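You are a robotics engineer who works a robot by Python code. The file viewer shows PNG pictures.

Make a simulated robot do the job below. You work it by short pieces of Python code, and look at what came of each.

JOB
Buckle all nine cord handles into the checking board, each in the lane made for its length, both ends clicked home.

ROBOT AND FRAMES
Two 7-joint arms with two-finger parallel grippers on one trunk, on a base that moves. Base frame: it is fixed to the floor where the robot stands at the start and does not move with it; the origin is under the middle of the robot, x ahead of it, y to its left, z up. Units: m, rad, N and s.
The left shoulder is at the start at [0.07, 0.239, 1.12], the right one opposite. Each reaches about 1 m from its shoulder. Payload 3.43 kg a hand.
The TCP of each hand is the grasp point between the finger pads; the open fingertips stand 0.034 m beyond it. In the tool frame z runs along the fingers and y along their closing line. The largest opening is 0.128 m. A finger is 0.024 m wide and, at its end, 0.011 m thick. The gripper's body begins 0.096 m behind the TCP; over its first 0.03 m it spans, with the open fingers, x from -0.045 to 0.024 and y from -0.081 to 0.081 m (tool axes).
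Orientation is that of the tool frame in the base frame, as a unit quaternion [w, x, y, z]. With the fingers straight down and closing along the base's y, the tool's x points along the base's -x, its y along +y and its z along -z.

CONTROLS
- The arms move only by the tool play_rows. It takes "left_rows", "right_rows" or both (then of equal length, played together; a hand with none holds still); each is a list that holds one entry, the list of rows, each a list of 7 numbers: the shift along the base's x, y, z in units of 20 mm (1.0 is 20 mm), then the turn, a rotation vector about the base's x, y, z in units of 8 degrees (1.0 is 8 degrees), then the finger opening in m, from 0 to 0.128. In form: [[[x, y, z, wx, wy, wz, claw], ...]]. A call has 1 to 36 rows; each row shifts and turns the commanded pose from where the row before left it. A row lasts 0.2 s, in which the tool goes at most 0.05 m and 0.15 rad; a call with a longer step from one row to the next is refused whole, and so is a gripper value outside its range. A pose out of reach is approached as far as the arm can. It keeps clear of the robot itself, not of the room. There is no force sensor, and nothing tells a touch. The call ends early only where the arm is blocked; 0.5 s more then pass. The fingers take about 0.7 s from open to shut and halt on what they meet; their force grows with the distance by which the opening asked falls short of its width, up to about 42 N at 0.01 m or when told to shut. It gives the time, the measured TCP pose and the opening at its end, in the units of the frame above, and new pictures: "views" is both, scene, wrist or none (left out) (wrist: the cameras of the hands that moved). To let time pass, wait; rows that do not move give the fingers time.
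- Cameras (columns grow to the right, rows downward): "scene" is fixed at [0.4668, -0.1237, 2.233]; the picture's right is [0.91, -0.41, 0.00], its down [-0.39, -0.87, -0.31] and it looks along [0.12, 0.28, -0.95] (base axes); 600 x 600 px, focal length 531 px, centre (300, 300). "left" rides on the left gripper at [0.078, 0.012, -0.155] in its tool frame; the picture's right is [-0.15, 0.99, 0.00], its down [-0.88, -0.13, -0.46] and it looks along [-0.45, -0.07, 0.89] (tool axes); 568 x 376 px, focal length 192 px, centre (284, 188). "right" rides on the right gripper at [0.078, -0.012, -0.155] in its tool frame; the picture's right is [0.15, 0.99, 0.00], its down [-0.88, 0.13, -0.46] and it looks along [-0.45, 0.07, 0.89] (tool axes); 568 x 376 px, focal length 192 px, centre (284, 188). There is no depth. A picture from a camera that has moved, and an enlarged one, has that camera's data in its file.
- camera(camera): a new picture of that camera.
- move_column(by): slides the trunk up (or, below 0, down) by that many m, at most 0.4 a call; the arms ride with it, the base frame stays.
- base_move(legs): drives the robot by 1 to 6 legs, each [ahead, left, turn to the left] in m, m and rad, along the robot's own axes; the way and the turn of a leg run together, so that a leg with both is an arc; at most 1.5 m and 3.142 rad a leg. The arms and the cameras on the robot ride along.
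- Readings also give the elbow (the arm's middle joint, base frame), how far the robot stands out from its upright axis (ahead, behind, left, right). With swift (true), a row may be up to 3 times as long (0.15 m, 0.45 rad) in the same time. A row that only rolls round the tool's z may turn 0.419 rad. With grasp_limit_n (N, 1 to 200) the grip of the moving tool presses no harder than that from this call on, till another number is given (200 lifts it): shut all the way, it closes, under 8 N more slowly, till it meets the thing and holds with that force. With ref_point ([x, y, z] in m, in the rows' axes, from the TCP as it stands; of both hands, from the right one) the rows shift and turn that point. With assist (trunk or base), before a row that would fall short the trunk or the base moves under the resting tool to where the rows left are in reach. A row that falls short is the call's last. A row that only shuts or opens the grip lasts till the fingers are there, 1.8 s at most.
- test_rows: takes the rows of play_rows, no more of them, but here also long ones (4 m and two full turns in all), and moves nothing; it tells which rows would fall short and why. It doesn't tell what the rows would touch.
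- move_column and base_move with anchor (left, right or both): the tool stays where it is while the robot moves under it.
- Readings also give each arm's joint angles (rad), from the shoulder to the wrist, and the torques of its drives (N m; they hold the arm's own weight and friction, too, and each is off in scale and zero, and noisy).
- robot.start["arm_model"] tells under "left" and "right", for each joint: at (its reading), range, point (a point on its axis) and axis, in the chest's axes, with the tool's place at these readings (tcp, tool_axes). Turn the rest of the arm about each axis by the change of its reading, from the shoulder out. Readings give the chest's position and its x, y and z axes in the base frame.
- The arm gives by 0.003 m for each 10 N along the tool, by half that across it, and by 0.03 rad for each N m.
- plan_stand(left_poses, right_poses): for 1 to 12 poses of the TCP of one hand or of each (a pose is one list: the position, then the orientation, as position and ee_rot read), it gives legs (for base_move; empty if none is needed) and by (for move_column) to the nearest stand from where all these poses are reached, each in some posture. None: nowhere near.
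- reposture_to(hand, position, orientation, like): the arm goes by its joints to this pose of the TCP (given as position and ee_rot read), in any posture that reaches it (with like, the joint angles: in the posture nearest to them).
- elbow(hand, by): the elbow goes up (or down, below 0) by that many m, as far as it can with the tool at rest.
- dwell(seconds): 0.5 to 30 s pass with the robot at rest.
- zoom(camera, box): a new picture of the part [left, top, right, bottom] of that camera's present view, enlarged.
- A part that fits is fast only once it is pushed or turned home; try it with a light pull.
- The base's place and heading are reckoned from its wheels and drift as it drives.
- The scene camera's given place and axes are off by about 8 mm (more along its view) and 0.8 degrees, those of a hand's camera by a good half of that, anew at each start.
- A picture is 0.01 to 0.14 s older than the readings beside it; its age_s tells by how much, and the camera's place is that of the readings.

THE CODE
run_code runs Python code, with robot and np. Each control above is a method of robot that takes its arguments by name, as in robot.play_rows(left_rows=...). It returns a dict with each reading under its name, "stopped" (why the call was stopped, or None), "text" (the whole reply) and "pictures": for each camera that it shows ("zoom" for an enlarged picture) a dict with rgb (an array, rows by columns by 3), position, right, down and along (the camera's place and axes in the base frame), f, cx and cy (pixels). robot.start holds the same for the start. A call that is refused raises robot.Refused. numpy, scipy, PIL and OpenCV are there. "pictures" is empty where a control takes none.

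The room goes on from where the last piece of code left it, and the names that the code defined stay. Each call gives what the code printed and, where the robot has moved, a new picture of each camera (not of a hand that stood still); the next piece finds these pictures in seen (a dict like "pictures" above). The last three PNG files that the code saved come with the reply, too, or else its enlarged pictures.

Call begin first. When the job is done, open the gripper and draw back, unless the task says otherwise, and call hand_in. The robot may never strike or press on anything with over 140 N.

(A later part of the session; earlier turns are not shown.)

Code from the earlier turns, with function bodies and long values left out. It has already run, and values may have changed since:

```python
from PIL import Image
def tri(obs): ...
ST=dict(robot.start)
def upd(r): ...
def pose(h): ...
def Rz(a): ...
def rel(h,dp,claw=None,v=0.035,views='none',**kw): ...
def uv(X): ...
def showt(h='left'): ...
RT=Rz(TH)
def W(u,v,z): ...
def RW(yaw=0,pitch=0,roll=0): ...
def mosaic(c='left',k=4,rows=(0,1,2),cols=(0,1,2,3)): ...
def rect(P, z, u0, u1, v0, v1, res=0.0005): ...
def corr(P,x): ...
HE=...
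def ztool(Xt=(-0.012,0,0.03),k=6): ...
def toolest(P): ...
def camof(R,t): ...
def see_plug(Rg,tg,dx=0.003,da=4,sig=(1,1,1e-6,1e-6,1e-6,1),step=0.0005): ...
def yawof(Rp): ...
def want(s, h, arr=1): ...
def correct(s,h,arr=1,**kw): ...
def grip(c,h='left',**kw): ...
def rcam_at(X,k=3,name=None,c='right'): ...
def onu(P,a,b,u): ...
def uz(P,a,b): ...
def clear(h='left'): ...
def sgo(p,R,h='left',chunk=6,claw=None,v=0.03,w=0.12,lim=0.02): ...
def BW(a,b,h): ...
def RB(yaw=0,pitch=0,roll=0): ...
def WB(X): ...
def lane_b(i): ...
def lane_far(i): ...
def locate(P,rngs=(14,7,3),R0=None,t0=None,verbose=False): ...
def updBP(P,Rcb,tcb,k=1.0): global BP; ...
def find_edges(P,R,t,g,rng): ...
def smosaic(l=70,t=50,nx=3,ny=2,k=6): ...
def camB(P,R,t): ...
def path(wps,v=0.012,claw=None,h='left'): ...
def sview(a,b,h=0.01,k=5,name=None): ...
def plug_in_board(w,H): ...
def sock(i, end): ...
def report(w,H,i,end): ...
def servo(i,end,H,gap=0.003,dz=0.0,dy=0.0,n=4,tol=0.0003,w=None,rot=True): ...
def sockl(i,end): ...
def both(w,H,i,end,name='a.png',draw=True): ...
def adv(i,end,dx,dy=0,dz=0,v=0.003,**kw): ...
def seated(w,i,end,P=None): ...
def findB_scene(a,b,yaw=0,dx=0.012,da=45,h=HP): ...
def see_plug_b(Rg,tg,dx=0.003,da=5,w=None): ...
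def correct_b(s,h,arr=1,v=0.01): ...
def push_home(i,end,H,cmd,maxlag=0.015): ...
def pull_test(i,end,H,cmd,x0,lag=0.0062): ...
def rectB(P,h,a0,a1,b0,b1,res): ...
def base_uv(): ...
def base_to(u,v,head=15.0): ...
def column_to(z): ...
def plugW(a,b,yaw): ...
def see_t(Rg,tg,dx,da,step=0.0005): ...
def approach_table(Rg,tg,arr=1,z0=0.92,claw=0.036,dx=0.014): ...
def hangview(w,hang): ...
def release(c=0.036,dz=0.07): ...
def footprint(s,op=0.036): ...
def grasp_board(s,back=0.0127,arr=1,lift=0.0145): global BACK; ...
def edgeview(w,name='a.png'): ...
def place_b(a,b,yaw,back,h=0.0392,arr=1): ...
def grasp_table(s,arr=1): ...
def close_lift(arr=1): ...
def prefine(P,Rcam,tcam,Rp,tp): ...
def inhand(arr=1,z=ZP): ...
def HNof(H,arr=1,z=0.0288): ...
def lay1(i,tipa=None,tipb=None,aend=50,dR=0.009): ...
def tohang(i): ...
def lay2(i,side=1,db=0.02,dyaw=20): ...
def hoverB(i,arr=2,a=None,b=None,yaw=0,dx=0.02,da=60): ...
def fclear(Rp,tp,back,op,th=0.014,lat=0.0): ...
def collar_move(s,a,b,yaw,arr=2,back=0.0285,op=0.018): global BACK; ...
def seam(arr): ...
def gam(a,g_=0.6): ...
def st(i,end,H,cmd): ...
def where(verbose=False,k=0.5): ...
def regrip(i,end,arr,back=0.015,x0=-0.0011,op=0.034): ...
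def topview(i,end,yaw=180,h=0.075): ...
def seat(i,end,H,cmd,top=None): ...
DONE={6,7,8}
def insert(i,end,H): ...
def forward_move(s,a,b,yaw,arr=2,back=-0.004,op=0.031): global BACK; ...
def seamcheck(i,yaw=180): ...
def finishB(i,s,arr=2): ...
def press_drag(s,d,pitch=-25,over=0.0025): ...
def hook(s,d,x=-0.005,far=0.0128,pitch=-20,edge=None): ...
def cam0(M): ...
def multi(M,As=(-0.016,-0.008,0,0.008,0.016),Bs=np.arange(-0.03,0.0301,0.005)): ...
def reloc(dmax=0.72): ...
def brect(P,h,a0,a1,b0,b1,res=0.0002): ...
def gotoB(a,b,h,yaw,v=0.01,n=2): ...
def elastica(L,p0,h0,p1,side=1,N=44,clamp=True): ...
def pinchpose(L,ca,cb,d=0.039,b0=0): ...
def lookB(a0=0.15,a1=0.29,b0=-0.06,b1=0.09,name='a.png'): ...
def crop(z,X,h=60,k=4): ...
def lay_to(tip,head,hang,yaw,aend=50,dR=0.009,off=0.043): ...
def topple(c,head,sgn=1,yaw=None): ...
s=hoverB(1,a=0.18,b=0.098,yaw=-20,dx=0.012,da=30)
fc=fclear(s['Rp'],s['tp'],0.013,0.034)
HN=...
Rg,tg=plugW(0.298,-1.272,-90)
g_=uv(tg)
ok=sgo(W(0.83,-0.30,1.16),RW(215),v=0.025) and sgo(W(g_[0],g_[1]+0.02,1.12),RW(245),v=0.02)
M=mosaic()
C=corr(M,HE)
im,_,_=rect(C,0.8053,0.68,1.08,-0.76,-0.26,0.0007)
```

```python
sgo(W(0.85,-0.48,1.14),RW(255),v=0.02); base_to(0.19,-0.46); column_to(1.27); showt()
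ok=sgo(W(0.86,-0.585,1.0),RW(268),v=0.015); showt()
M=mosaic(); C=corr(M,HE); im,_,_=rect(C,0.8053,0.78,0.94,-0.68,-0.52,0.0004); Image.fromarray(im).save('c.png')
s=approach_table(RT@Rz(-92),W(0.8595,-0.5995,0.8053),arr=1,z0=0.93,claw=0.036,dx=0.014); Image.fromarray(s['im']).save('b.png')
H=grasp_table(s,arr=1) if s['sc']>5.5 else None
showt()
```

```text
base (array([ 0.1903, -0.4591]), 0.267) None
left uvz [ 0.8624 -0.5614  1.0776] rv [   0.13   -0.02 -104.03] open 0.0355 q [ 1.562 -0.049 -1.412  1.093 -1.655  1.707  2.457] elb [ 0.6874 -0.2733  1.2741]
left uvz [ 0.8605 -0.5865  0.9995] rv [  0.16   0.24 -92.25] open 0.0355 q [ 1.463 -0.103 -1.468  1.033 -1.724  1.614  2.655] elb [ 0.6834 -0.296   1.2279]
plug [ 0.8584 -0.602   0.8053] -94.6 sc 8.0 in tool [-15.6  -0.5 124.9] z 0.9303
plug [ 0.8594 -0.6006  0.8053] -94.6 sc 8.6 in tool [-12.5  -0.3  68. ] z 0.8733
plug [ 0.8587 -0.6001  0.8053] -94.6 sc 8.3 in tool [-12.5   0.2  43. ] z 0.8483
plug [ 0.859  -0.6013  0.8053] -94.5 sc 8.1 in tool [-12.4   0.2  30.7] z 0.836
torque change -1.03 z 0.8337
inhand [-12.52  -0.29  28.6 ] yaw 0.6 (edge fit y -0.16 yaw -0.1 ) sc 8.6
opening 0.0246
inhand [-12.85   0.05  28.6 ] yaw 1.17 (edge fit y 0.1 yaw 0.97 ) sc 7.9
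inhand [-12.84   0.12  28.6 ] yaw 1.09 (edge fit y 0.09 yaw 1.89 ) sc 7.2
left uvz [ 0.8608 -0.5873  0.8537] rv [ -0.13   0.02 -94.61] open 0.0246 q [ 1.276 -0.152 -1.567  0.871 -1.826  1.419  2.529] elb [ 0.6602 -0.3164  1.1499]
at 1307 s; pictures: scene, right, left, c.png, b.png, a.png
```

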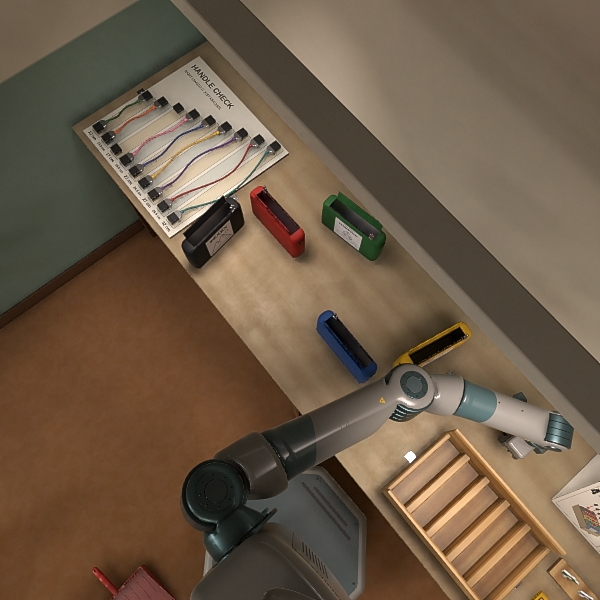

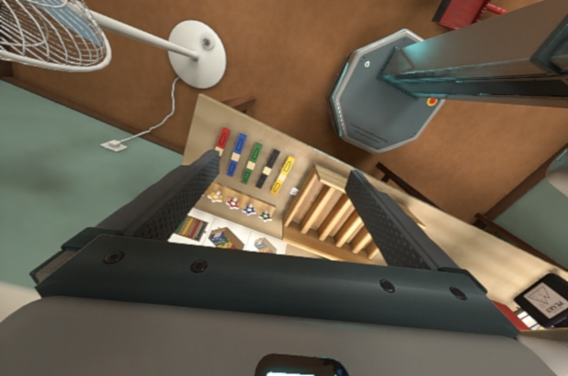

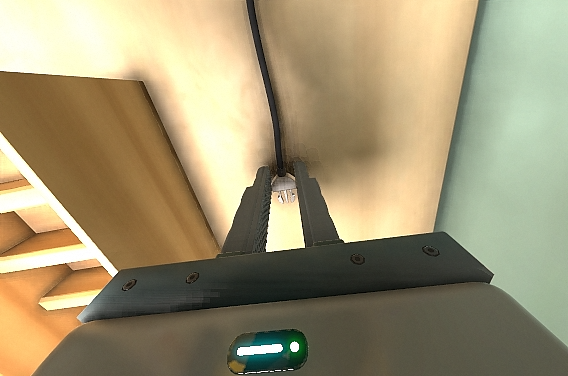

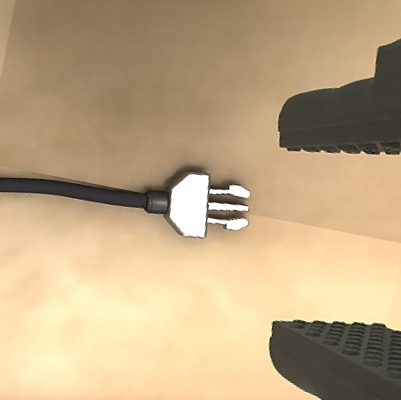

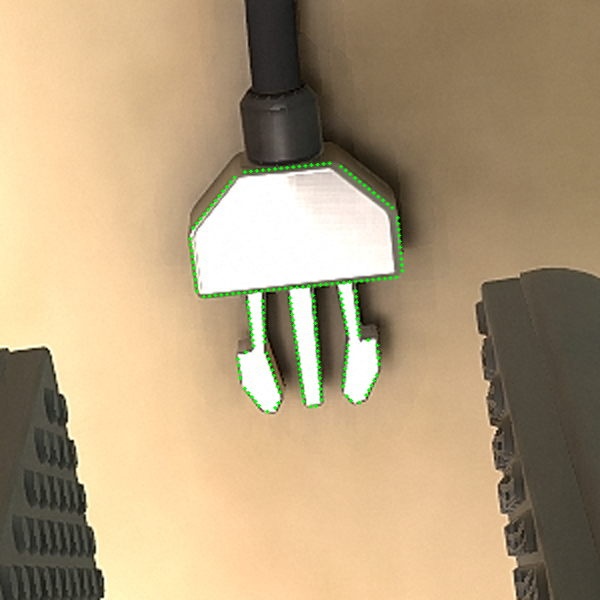

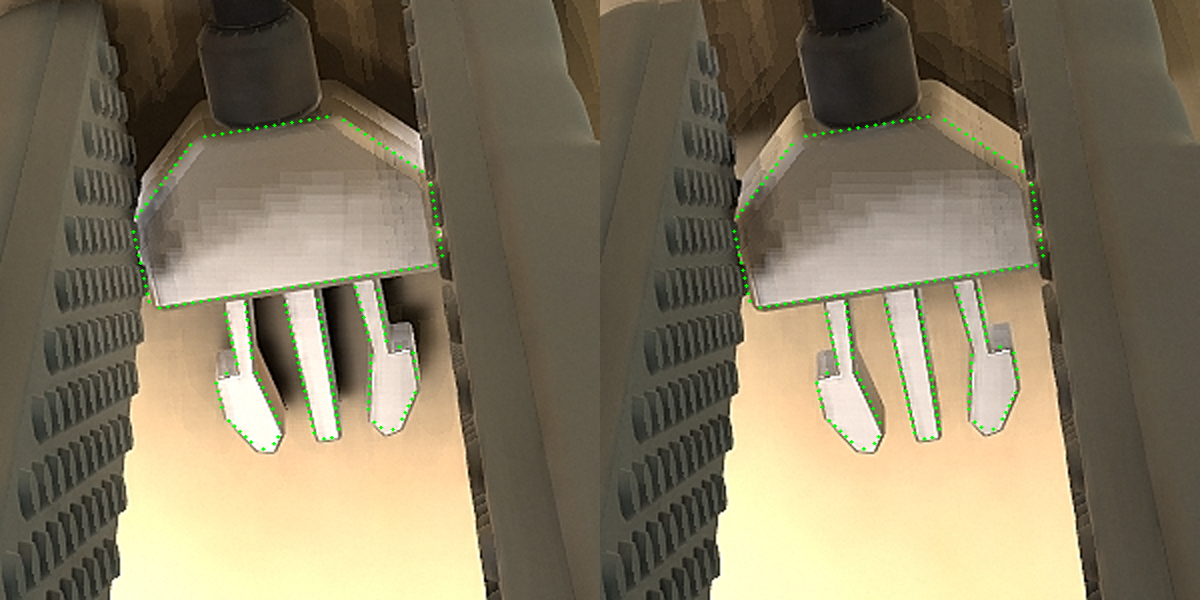

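```python
path([(W(0.862,-0.578,0.90),RW(265)),(W(0.865,-0.545,0.975),RW(265)),(W(0.868,-0.505,1.035),RW(265)),(W(0.868,-0.49,1.09),RW(265))],v=0.01)
column_to(1.34); ok=sgo(W(0.86,-0.48,1.25),RW(262),v=0.015); showt(); print(clear('left'))
ok=ok and sgo(W(0.83,-0.12,1.25),RW(185),v=0.02,w=0.08); showt(); print(clear('left'))
if ok:
    base_to(0.18,-0.45); base_to(0.18,0.13); showt()
    ok=sgo(W(0.79,0.70,1.24),RW(180),v=0.02) and sgo(W(0.76,0.77,1.12),RW(180),v=0.015); showt(); print(clear('left'))
    w=reloc(); print(w['t'],WB(pose('left')[0])); lookB(0.0,0.27,0.02,0.19)
```

```text
left uvz [ 0.8589 -0.4806  1.2487] rv [  0.16   0.24 -97.46] open 0.0246 q [ 1.747  0.129 -1.459  1.23  -1.45   1.756  2.553] elb [ 0.6842 -0.1952  1.4218]
(0.1091163316288502, 1.1452320156882576)
left uvz [ 0.8298 -0.119   1.2516] rv [  -0.54   -0.11 -175.08] open 0.0246 q [ 1.731  0.833 -1.426  1.553 -1.459  1.836  0.826] elb [0.5682 0.079  1.3959]
(0.09619654876161027, 0.8709721538391941)
base (array([ 0.181 , -0.4484]), 0.27) None
base (array([0.1817, 0.1355]), 0.265) None
left uvz [0.8198 0.4765 1.2526] rv [  -0.7     0.09 -175.19] open 0.0246 q [ 1.731  0.833 -1.426  1.555 -1.459  1.836  0.826] elb [0.5538 0.6737 1.3949]
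left uvz [0.7621 0.7705 1.1198] rv [   0.13   -0.38 -179.94] open 0.0246 q [ 1.546  1.236 -1.487  1.339 -1.59   1.623  0.101] elb [0.4222 0.7711 1.3355]
(0.20550360558808894, 0.1788888769568518)
multi n 365 0.22 shift [-6.1  9.2 -0.3] best other [159]
BP [ 0.6041  0.6861 -0.0378  0.8119]
[0.1538 0.0909 0.3081] [0.1547 0.0903 0.3079]
at 1341 s; pictures: scene, right, left, a.png
```

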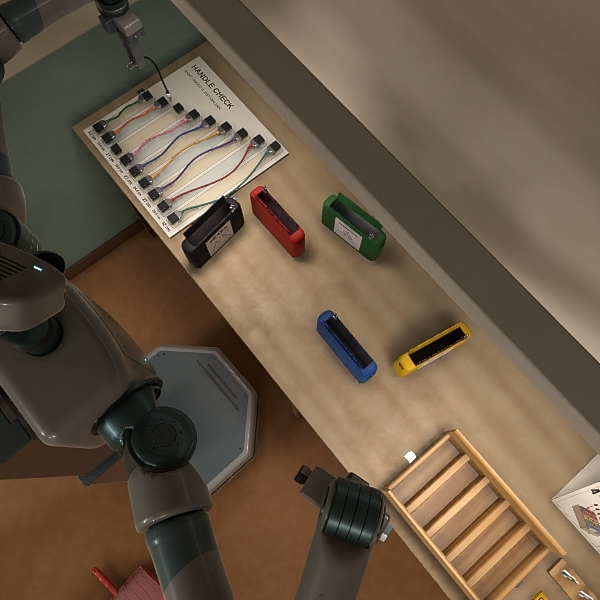

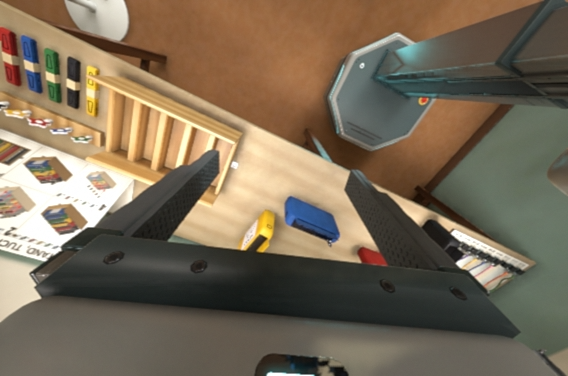

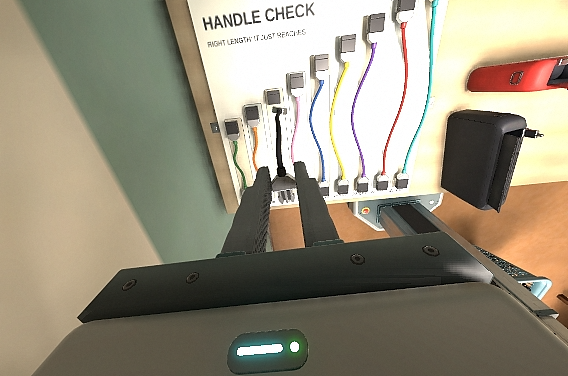

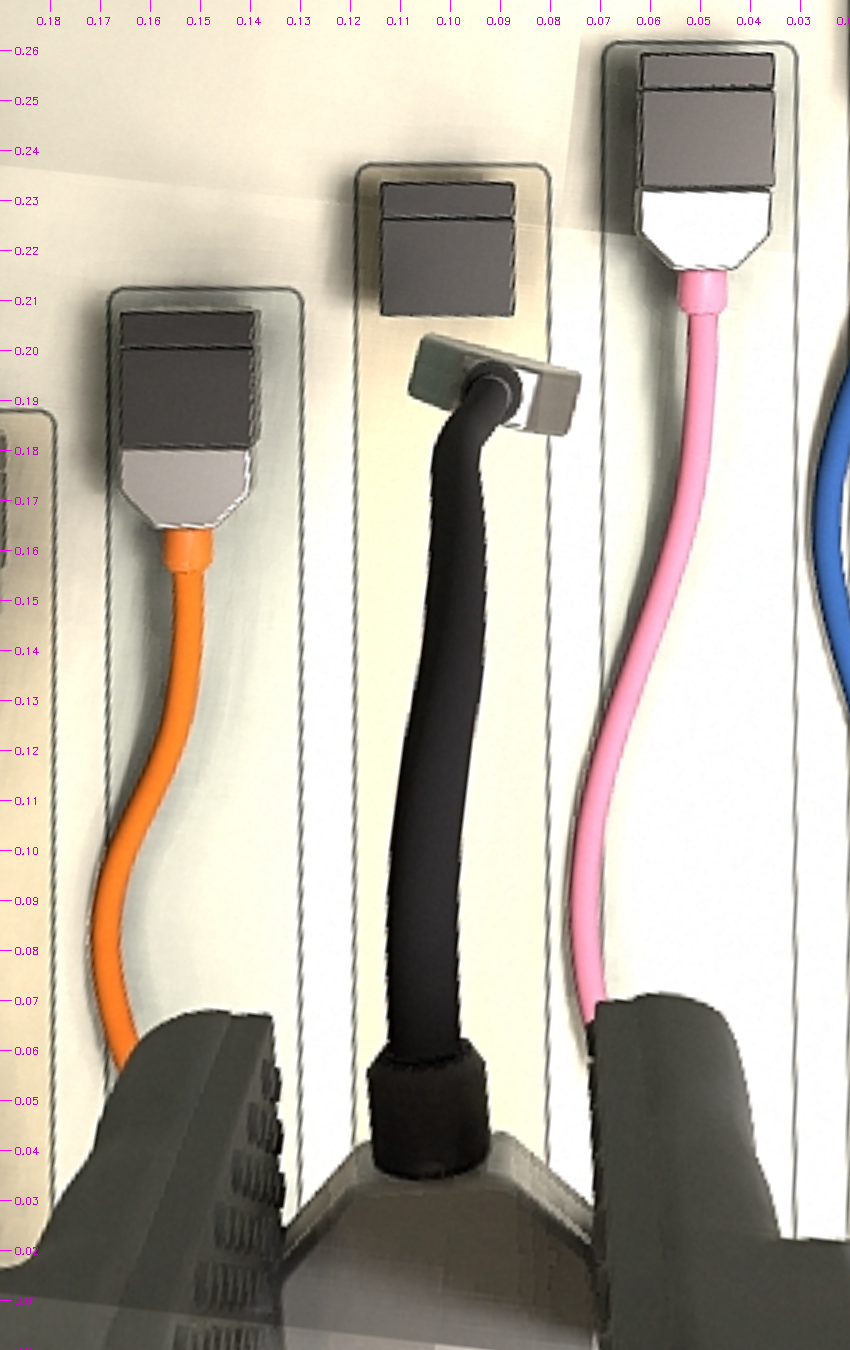

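```python
hang=lane_far(2)+0.021; tip=np.array([0.196,0.099])
sgo(BW(0.150,0.099,hang+0.04),RB(180),v=0.008); upd(robot.dwell(seconds=1.5))
w=where(True); X=w['t']+w['R']@[0.046,0,hang-0.04]; P=camB(ztool([0.046,0,hang-0.04]),w['Rc'],w['tc']); z=sview(*X,k=6); print(X)
Image.fromarray(np.hstack([np.vstack([P['rgb'],np.zeros((224,568,3),np.uint8)]),gam(z['rgb'],0.7)])).save('a.png')
```

```text
locate n 370 med 0.22 out 0.11 d [-0.2 -0.6  0.6] [-0.24 -0.01  0.03]
[0.1938 0.0986 0.0805]
at 1345 s; pictures: scene, left, a.png
```

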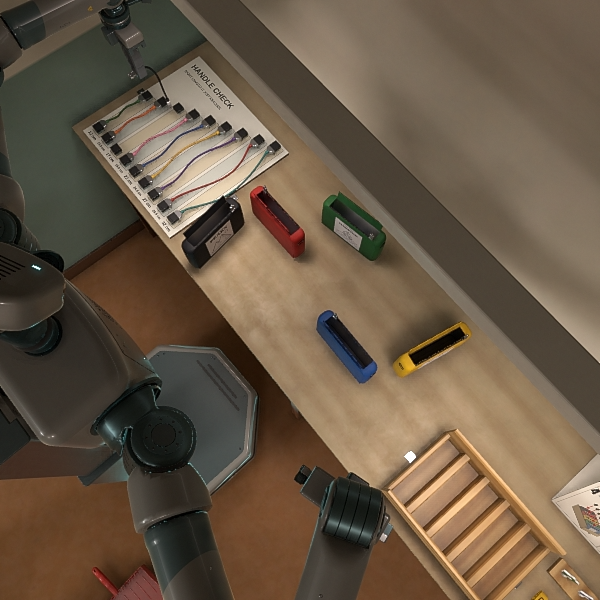

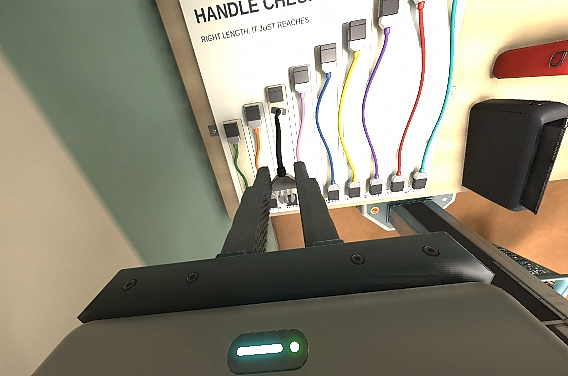

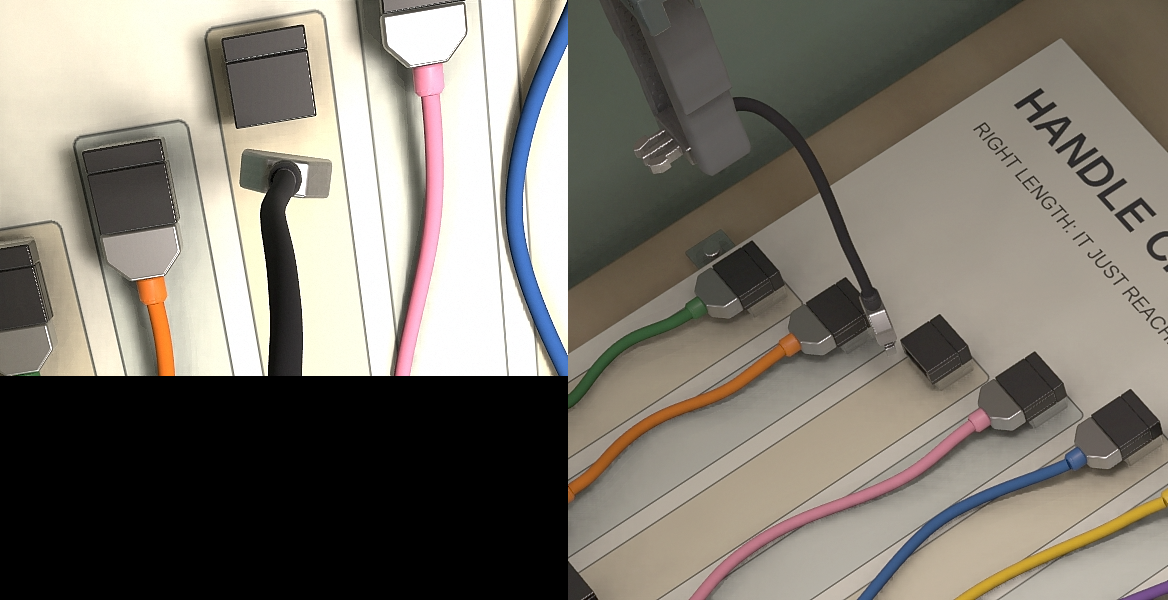

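```python
Xc,e=tri([(P,285,176),(z,870-568,295)]); print(Xc,e, 'hang',w['t'][2]-(Xc[2]-0.043))
hang=float(np.clip(w['t'][2]-(Xc[2]-0.043),0.22,0.235))
tip2=tip+(np.array([0.196,0.099])-Xc[:2]); print(tip2)
lay_to(tip2,0,hang,180,aend=70,dR=0.006,off=0.046); print(WB(pose('left')[0])); z1=sview(0.11,0.10,0.02,k=6)['rgb']; Image.fromarray(gam(z1,0.7)).save('b.png')
```

```text
[0.1964 0.0981 0.0829] [0.0008, 0.0008] hang 0.22926821761184557
[0.1956 0.0999]
[-0.0189  0.1001  0.0782]
at 1353 s; pictures: scene, left, b.png
```

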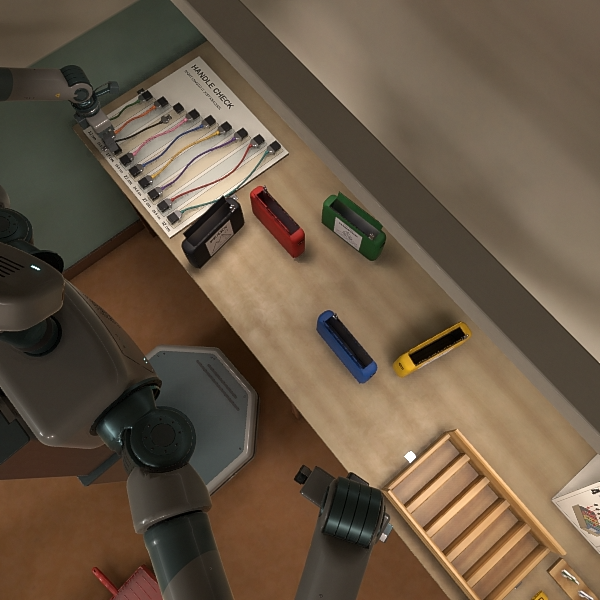

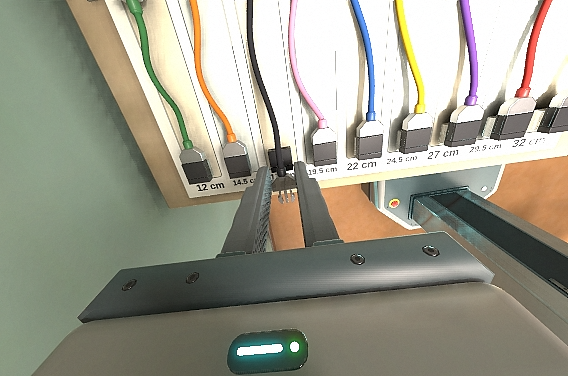

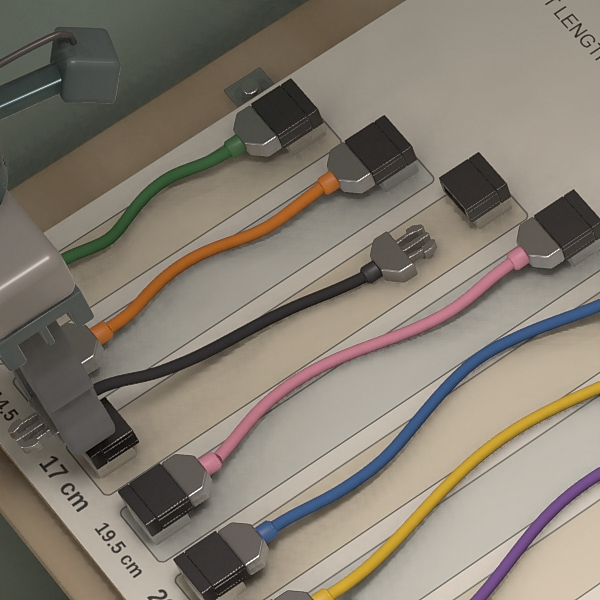

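```python
path([(BW(-0.010,0.10,0.072),RB(200)),(BW(0.012,0.10,0.070),RB(205))],v=0.005); z1=sview(0.11,0.10,0.02,k=6)['rgb']
path([(BW(0.036,0.10,0.069),RB(200))],v=0.005); z2=sview(0.11,0.10,0.02,k=6)['rgb']
Image.fromarray(gam(np.hstack([z1,z2]),0.7)).save('b.png')
```

```text
at 1357 s; pictures: scene, left, b.png
```

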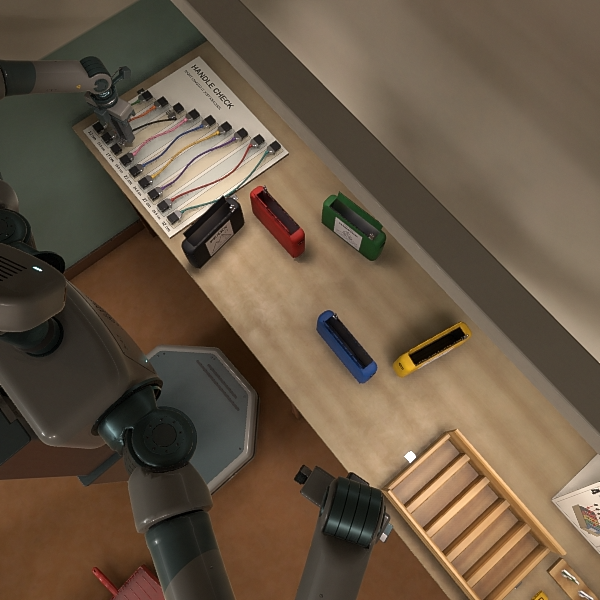

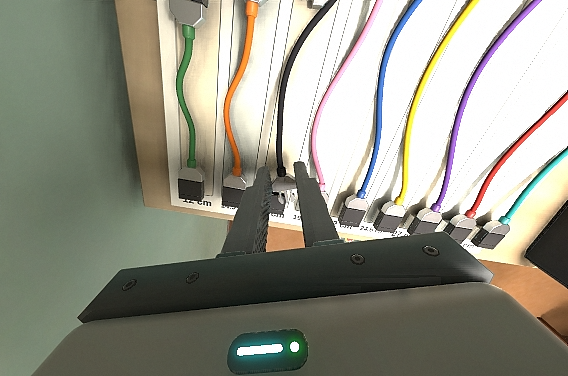

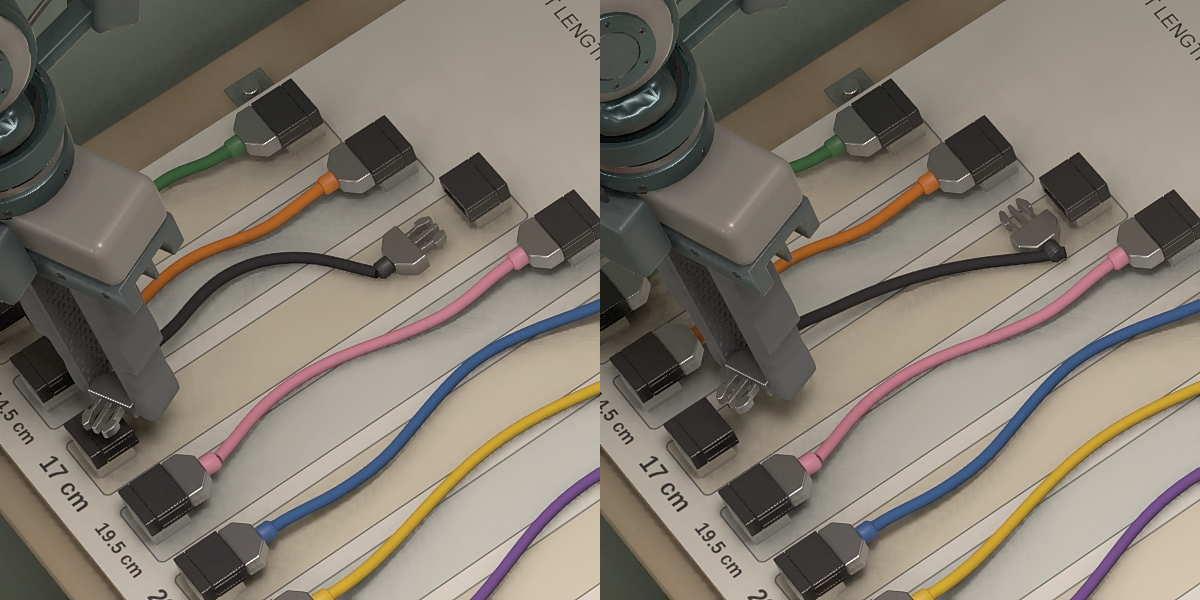

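```python
path([(BW(0.038,0.10,0.069),RB(180)),(BW(0.038,0.10,0.057),RB(180))],v=0.006)
w=where(True); HN=HNof(H,arr=1); print(HN['t']); d,tp_,rv=report(w,HN,2,0); both(w,HN,2,0)
ok=insert(2,0,HN) if w['n']>180 and abs(tp_[1])<0.003 else False
print(ok)
if ok:
    release(0.034,0.06); sgo(BW(0.09,0.10,0.14),RB(180),v=0.015); w=lookB(0.03,0.25,0.03,0.19,name='b.png')
```

```text
locate n 222 med 0.23 out 0.07 d [0.5 0.8 0.1] [-0.13  0.12 -0.12]
inhand [-13.28   0.16  28.6 ] yaw 1.62 (edge fit y 0.21 yaw 1.62 ) sc 7.2
[-0.0132  0.0002  0.0288]
face [-24.67   1.09  10.48] tip [-7.68  1.66 10.49] rot [-0.03 -0.04  1.92] n 222 0.23
face [-22.95   1.06  10.57] tip [-5.96  1.62 10.58] rot [-0.05 -0.06  1.88] n 258 0.24
face [-24.24  -0.03   0.8 ] tip [-7.24  0.09  0.85] rot [ 0.01 -0.18  0.41] n 242 0.29
face [-24.24  -0.03   0.8 ] tip [-7.24  0.09  0.85] rot [ 0.01 -0.18  0.41] n 242 0.29
face [-19.47  -0.04  -0.85] tip [-2.47 -0.17 -0.93] rot [ 0.    0.26 -0.42] n 239 0.28
face [-19.78  -0.    -0.3 ] tip [-2.78 -0.04 -0.36] rot [-0.    0.21 -0.13] n 241 0.26
face [-20.16  -0.07   0.18] tip [-3.16 -0.04  0.13] rot [0.01 0.17 0.09] n 243 0.25
face [-20.16  -0.07   0.18] tip [-3.16 -0.04  0.13] rot [0.01 0.17 0.09] n 243 0.25
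face [-14.33   0.25   0.25] tip [2.67 0.28 0.17] rot [0.   0.29 0.09] n 229 0.22
cmd 7.5 [0.65, 3.99] face [-1.33  0.51  0.5 ] tip [15.67  0.47  0.17] rot [ 0.09  1.13 -0.15] n 229 0.24
cmd 10.5 [0.81, 4.96] face [-1.26  0.5   0.56] tip [15.74  0.48  0.13] rot [ 0.12  1.47 -0.07] n 225 0.24
HOME
True
at 1369 s; pictures: scene, left, a.png, b.png
```

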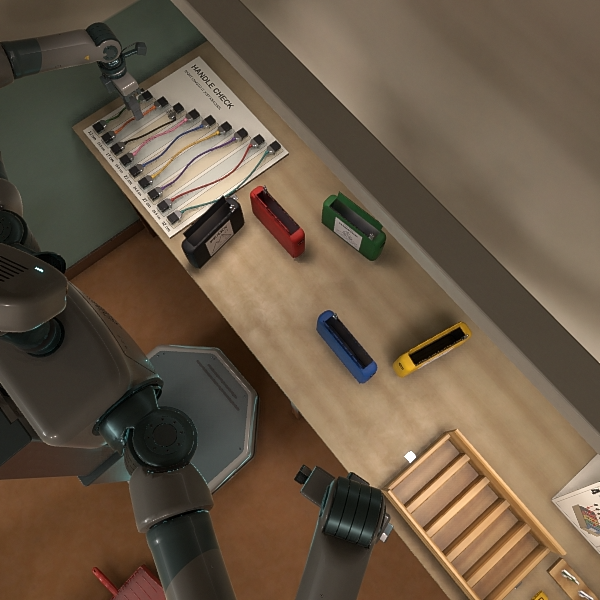

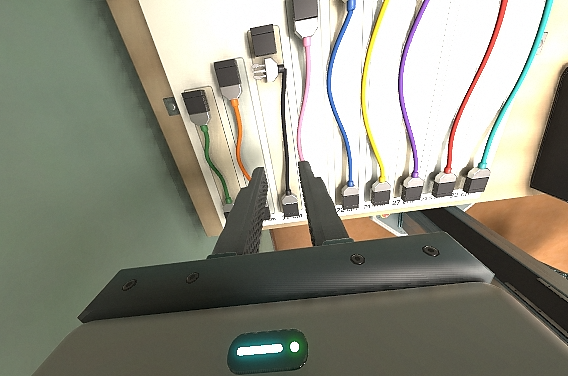

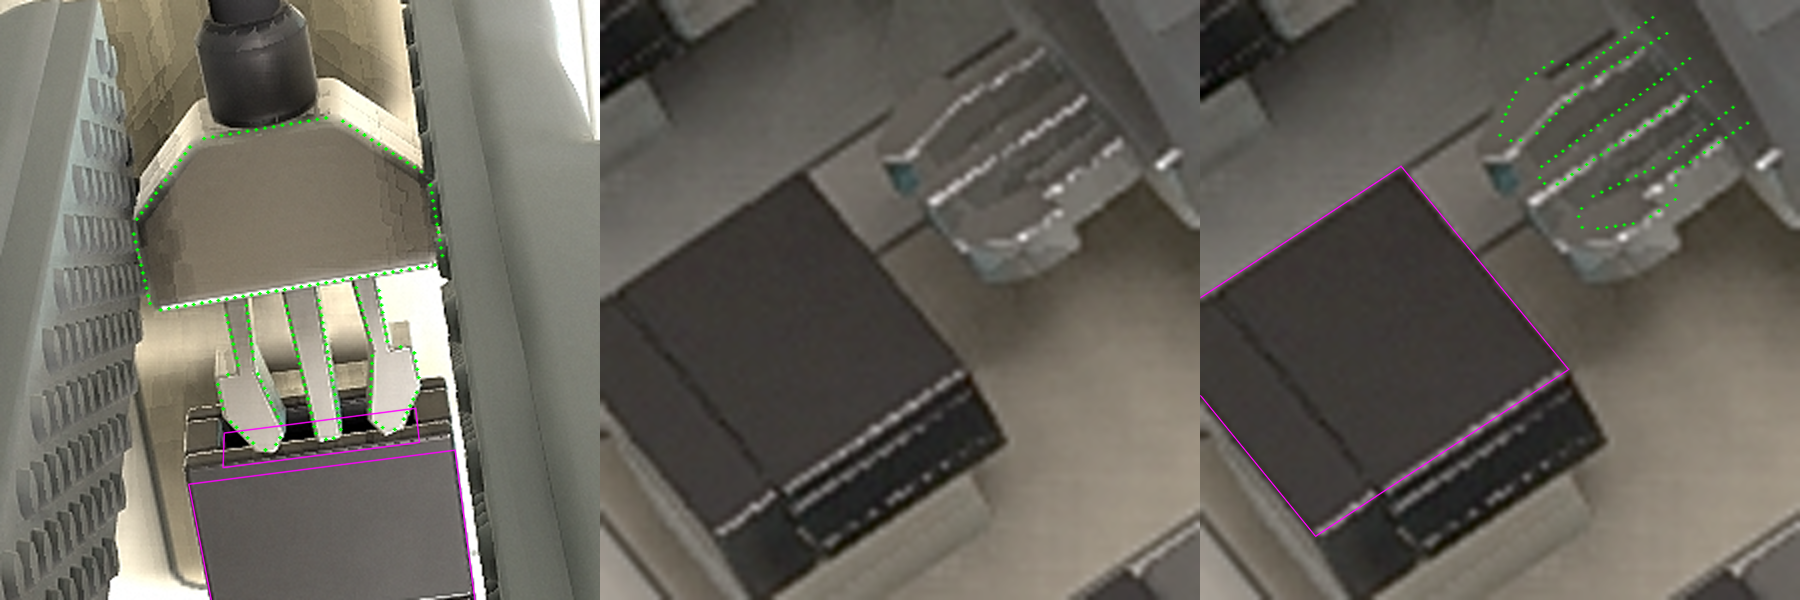

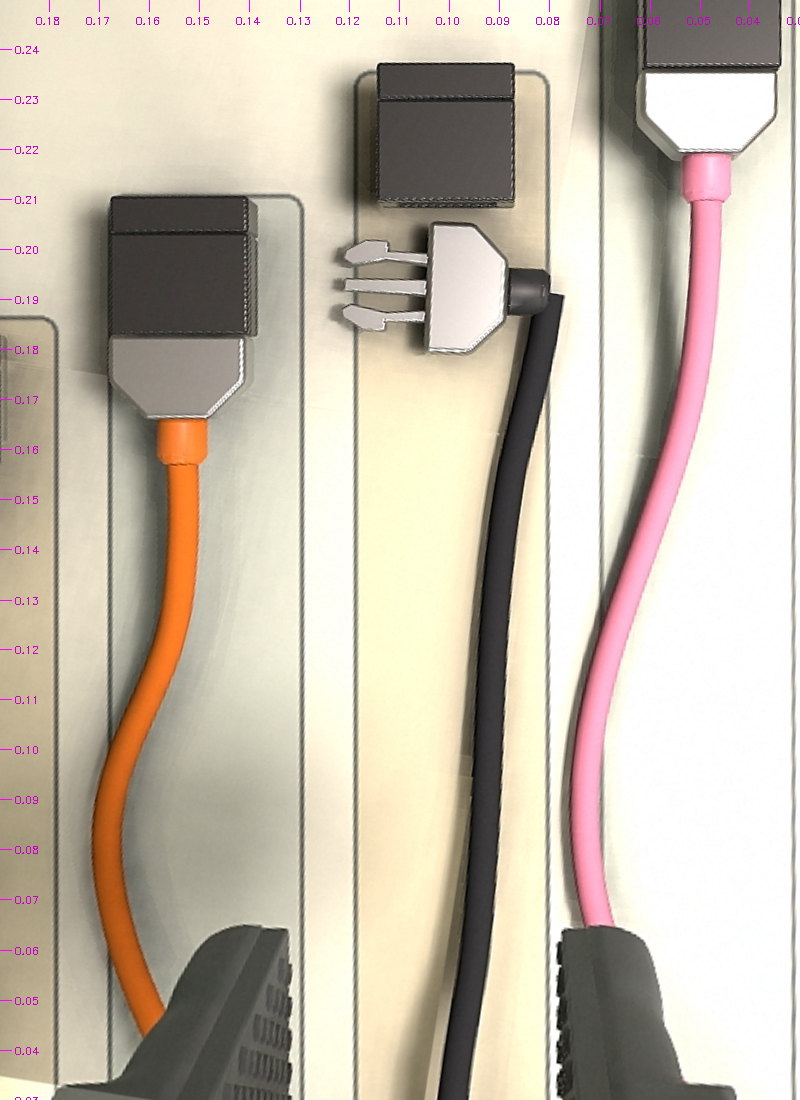

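```python
sgo(BW(0.155,0.0877,0.07),RB(171),claw=0.014,v=0.012); gotoB(0.155,0.0877,0.048,171,n=1); gotoB(0.155,0.0877,0.0348,171,v=0.005,n=2)
grip(0.0,grasp_limit_n=12); print('opening',ST['left_opening']); rel('left',[0,0,0.0015],v=0.003)
wps=[]
for ca,cb in((0.186,0.082),(0.177,0.086),(0.166,0.094)):
    X,y=pinchpose(0.167,ca,cb,d=0.037,b0=0.10); print(X,y); wps.append((BW(X[0],X[1],0.0365),RB(180+y)))
path(wps,v=0.004); w=lookB(0.10,0.24,0.04,0.19); z=sview(0.12,0.10,0.02,k=6,name='c.png')
```

```text
opening 0.0042
[0.153  0.1006] -23.52733340480335
[0.1495 0.1119] -32.98216791868483
[0.1439 0.1246] -39.78860395392703
at 1380 s; pictures: scene, left, a.png, c.png
```

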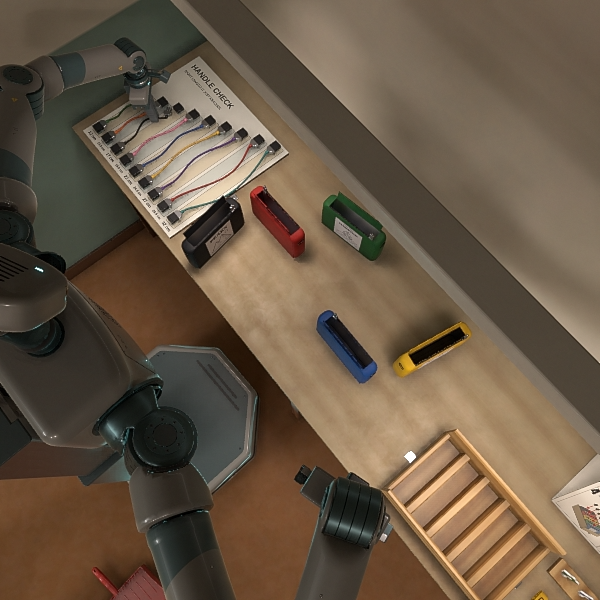

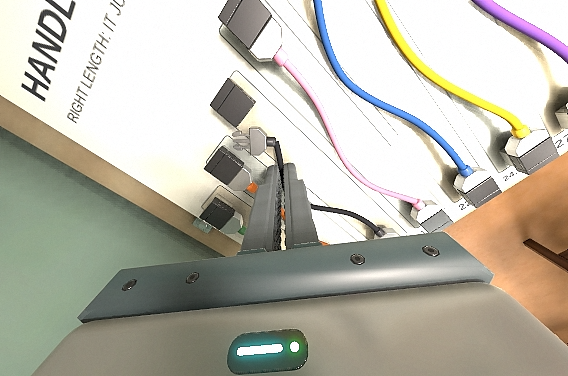

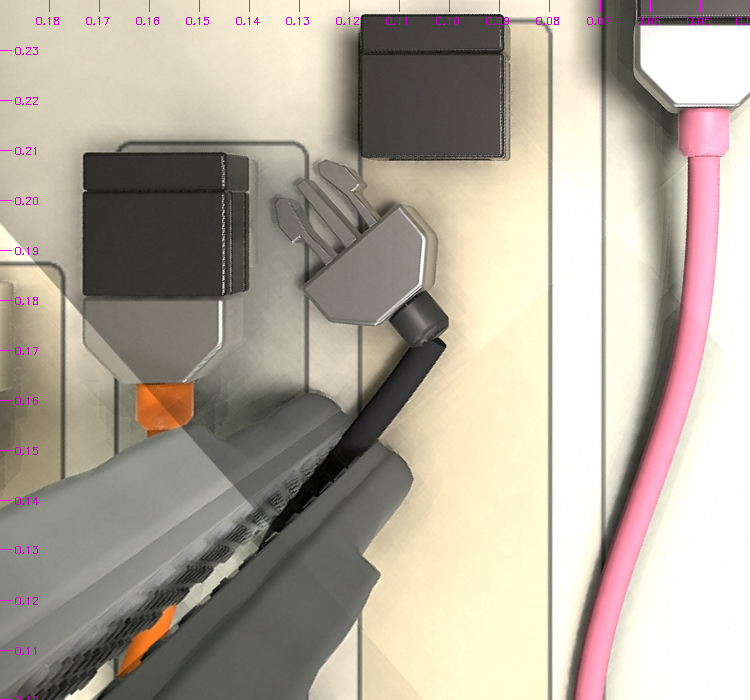

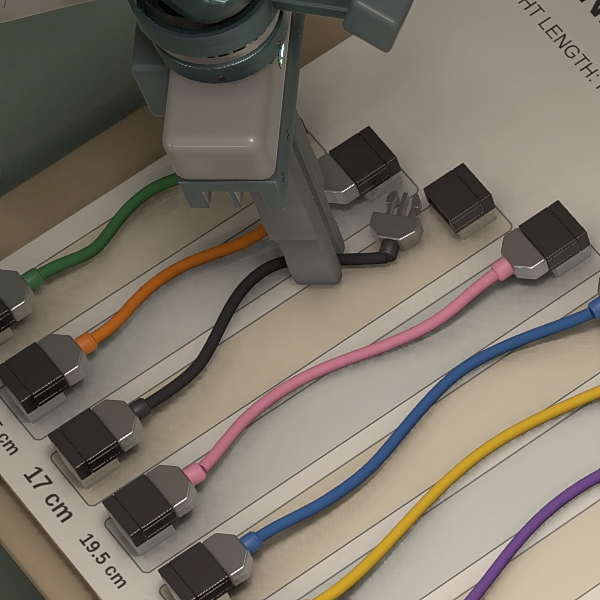

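```python
X,y=pinchpose(0.167,0.152,0.085,d=0.037,b0=0.10); print(X,y)
path([(BW(X[0],X[1],0.0365),RB(180+y))],v=0.004); w=lookB(0.10,0.24,0.04,0.19); z=sview(0.12,0.10,0.02,k=6,name='c.png')
```

```text
[0.1399 0.1206] -54.310392597096126
at 1381 s; pictures: scene, left, a.png, c.png
```

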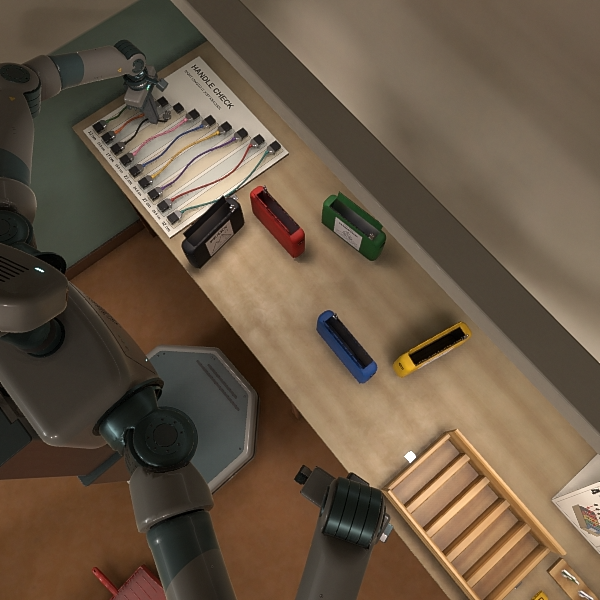

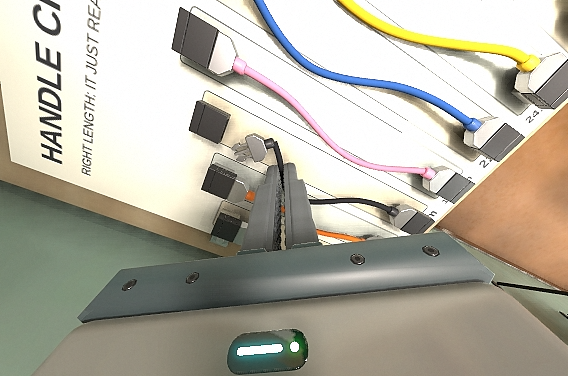

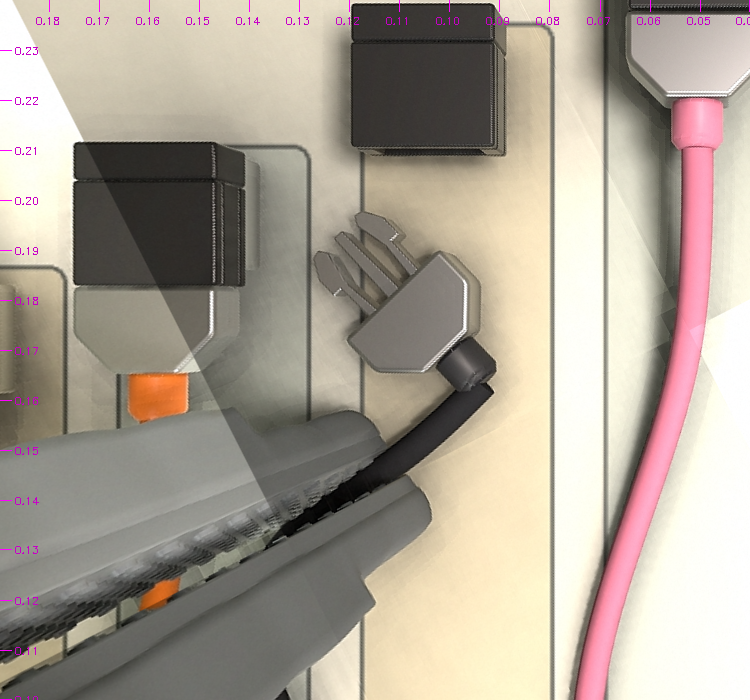

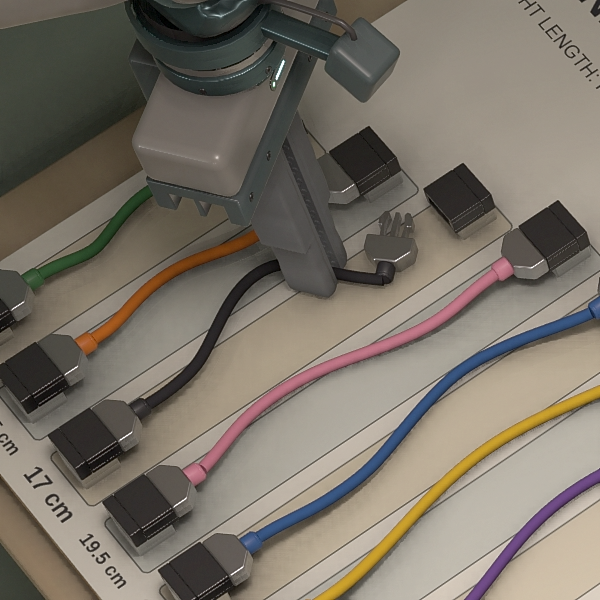

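```python
path([(BW(0.134,0.114,0.0365),RB(180-58))],v=0.004); w=lookB(0.10,0.24,0.04,0.19,name='b.png')
path([(BW(0.129,0.124,0.0365),RB(180-58)),(BW(0.128,0.132,0.0365),RB(180-56))],v=0.004); w=lookB(0.10,0.24,0.04,0.19); z=sview(0.12,0.10,0.02,k=6,name='c.png')
```

```text
at 1384 s; pictures: scene, left, b.png, a.png, c.png
```

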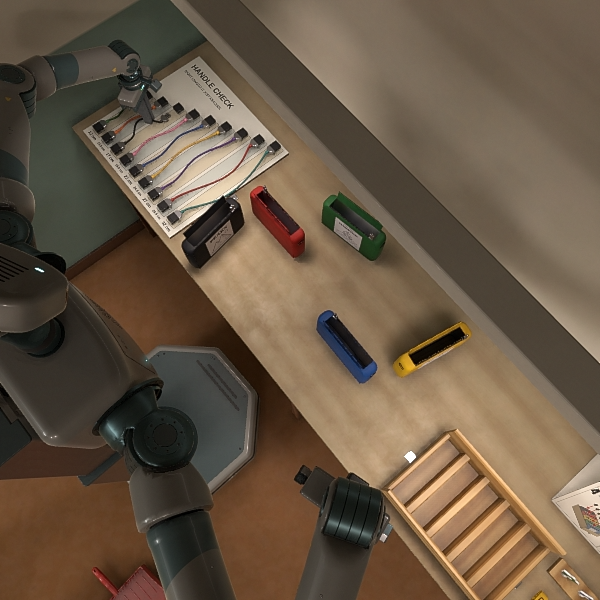

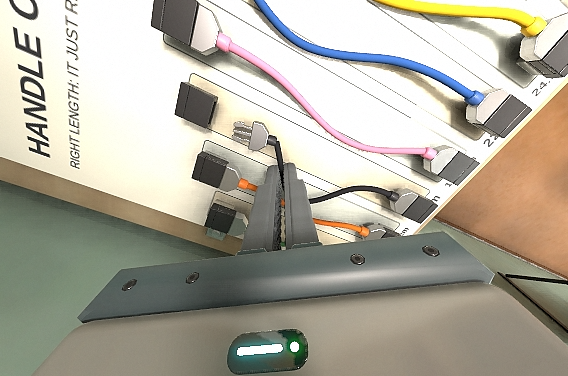

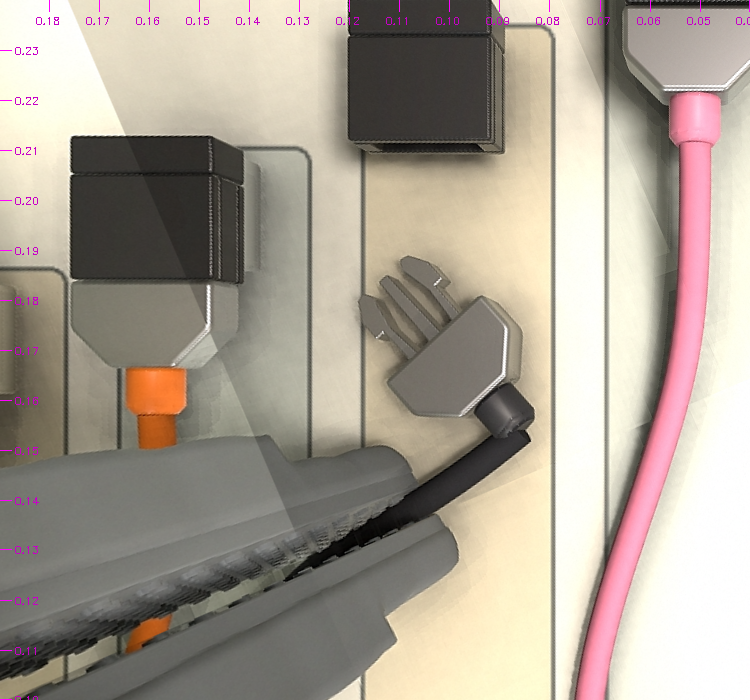

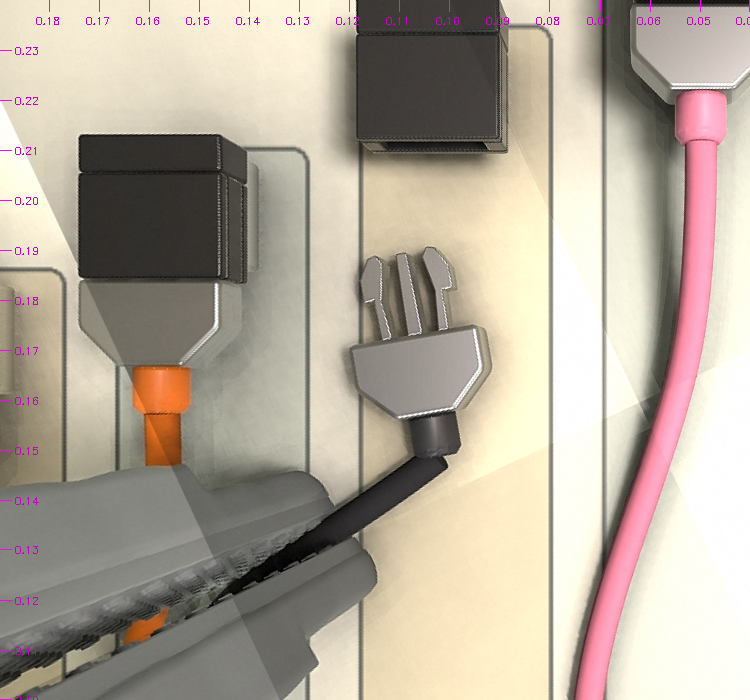

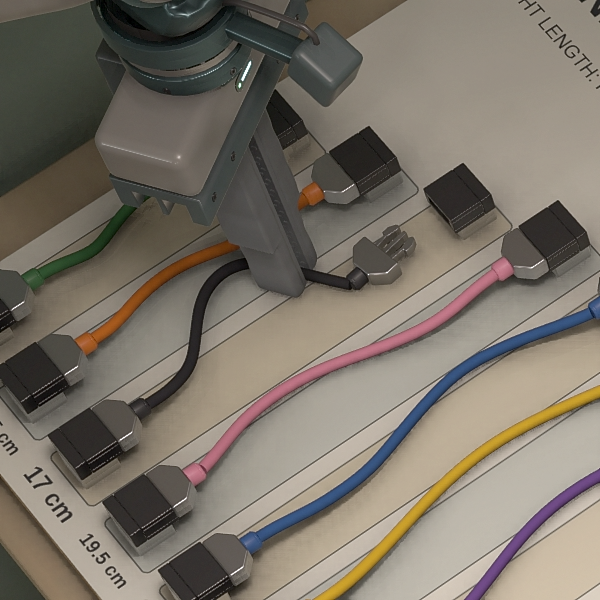

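```python
path([(BW(0.127,0.1345,0.0365),RB(180-46))],v=0.003); w=lookB(0.10,0.24,0.04,0.19); z=sview(0.12,0.10,0.02,k=6,name='c.png')
```

```text
at 1384 s; pictures: scene, left, a.png, c.png
```

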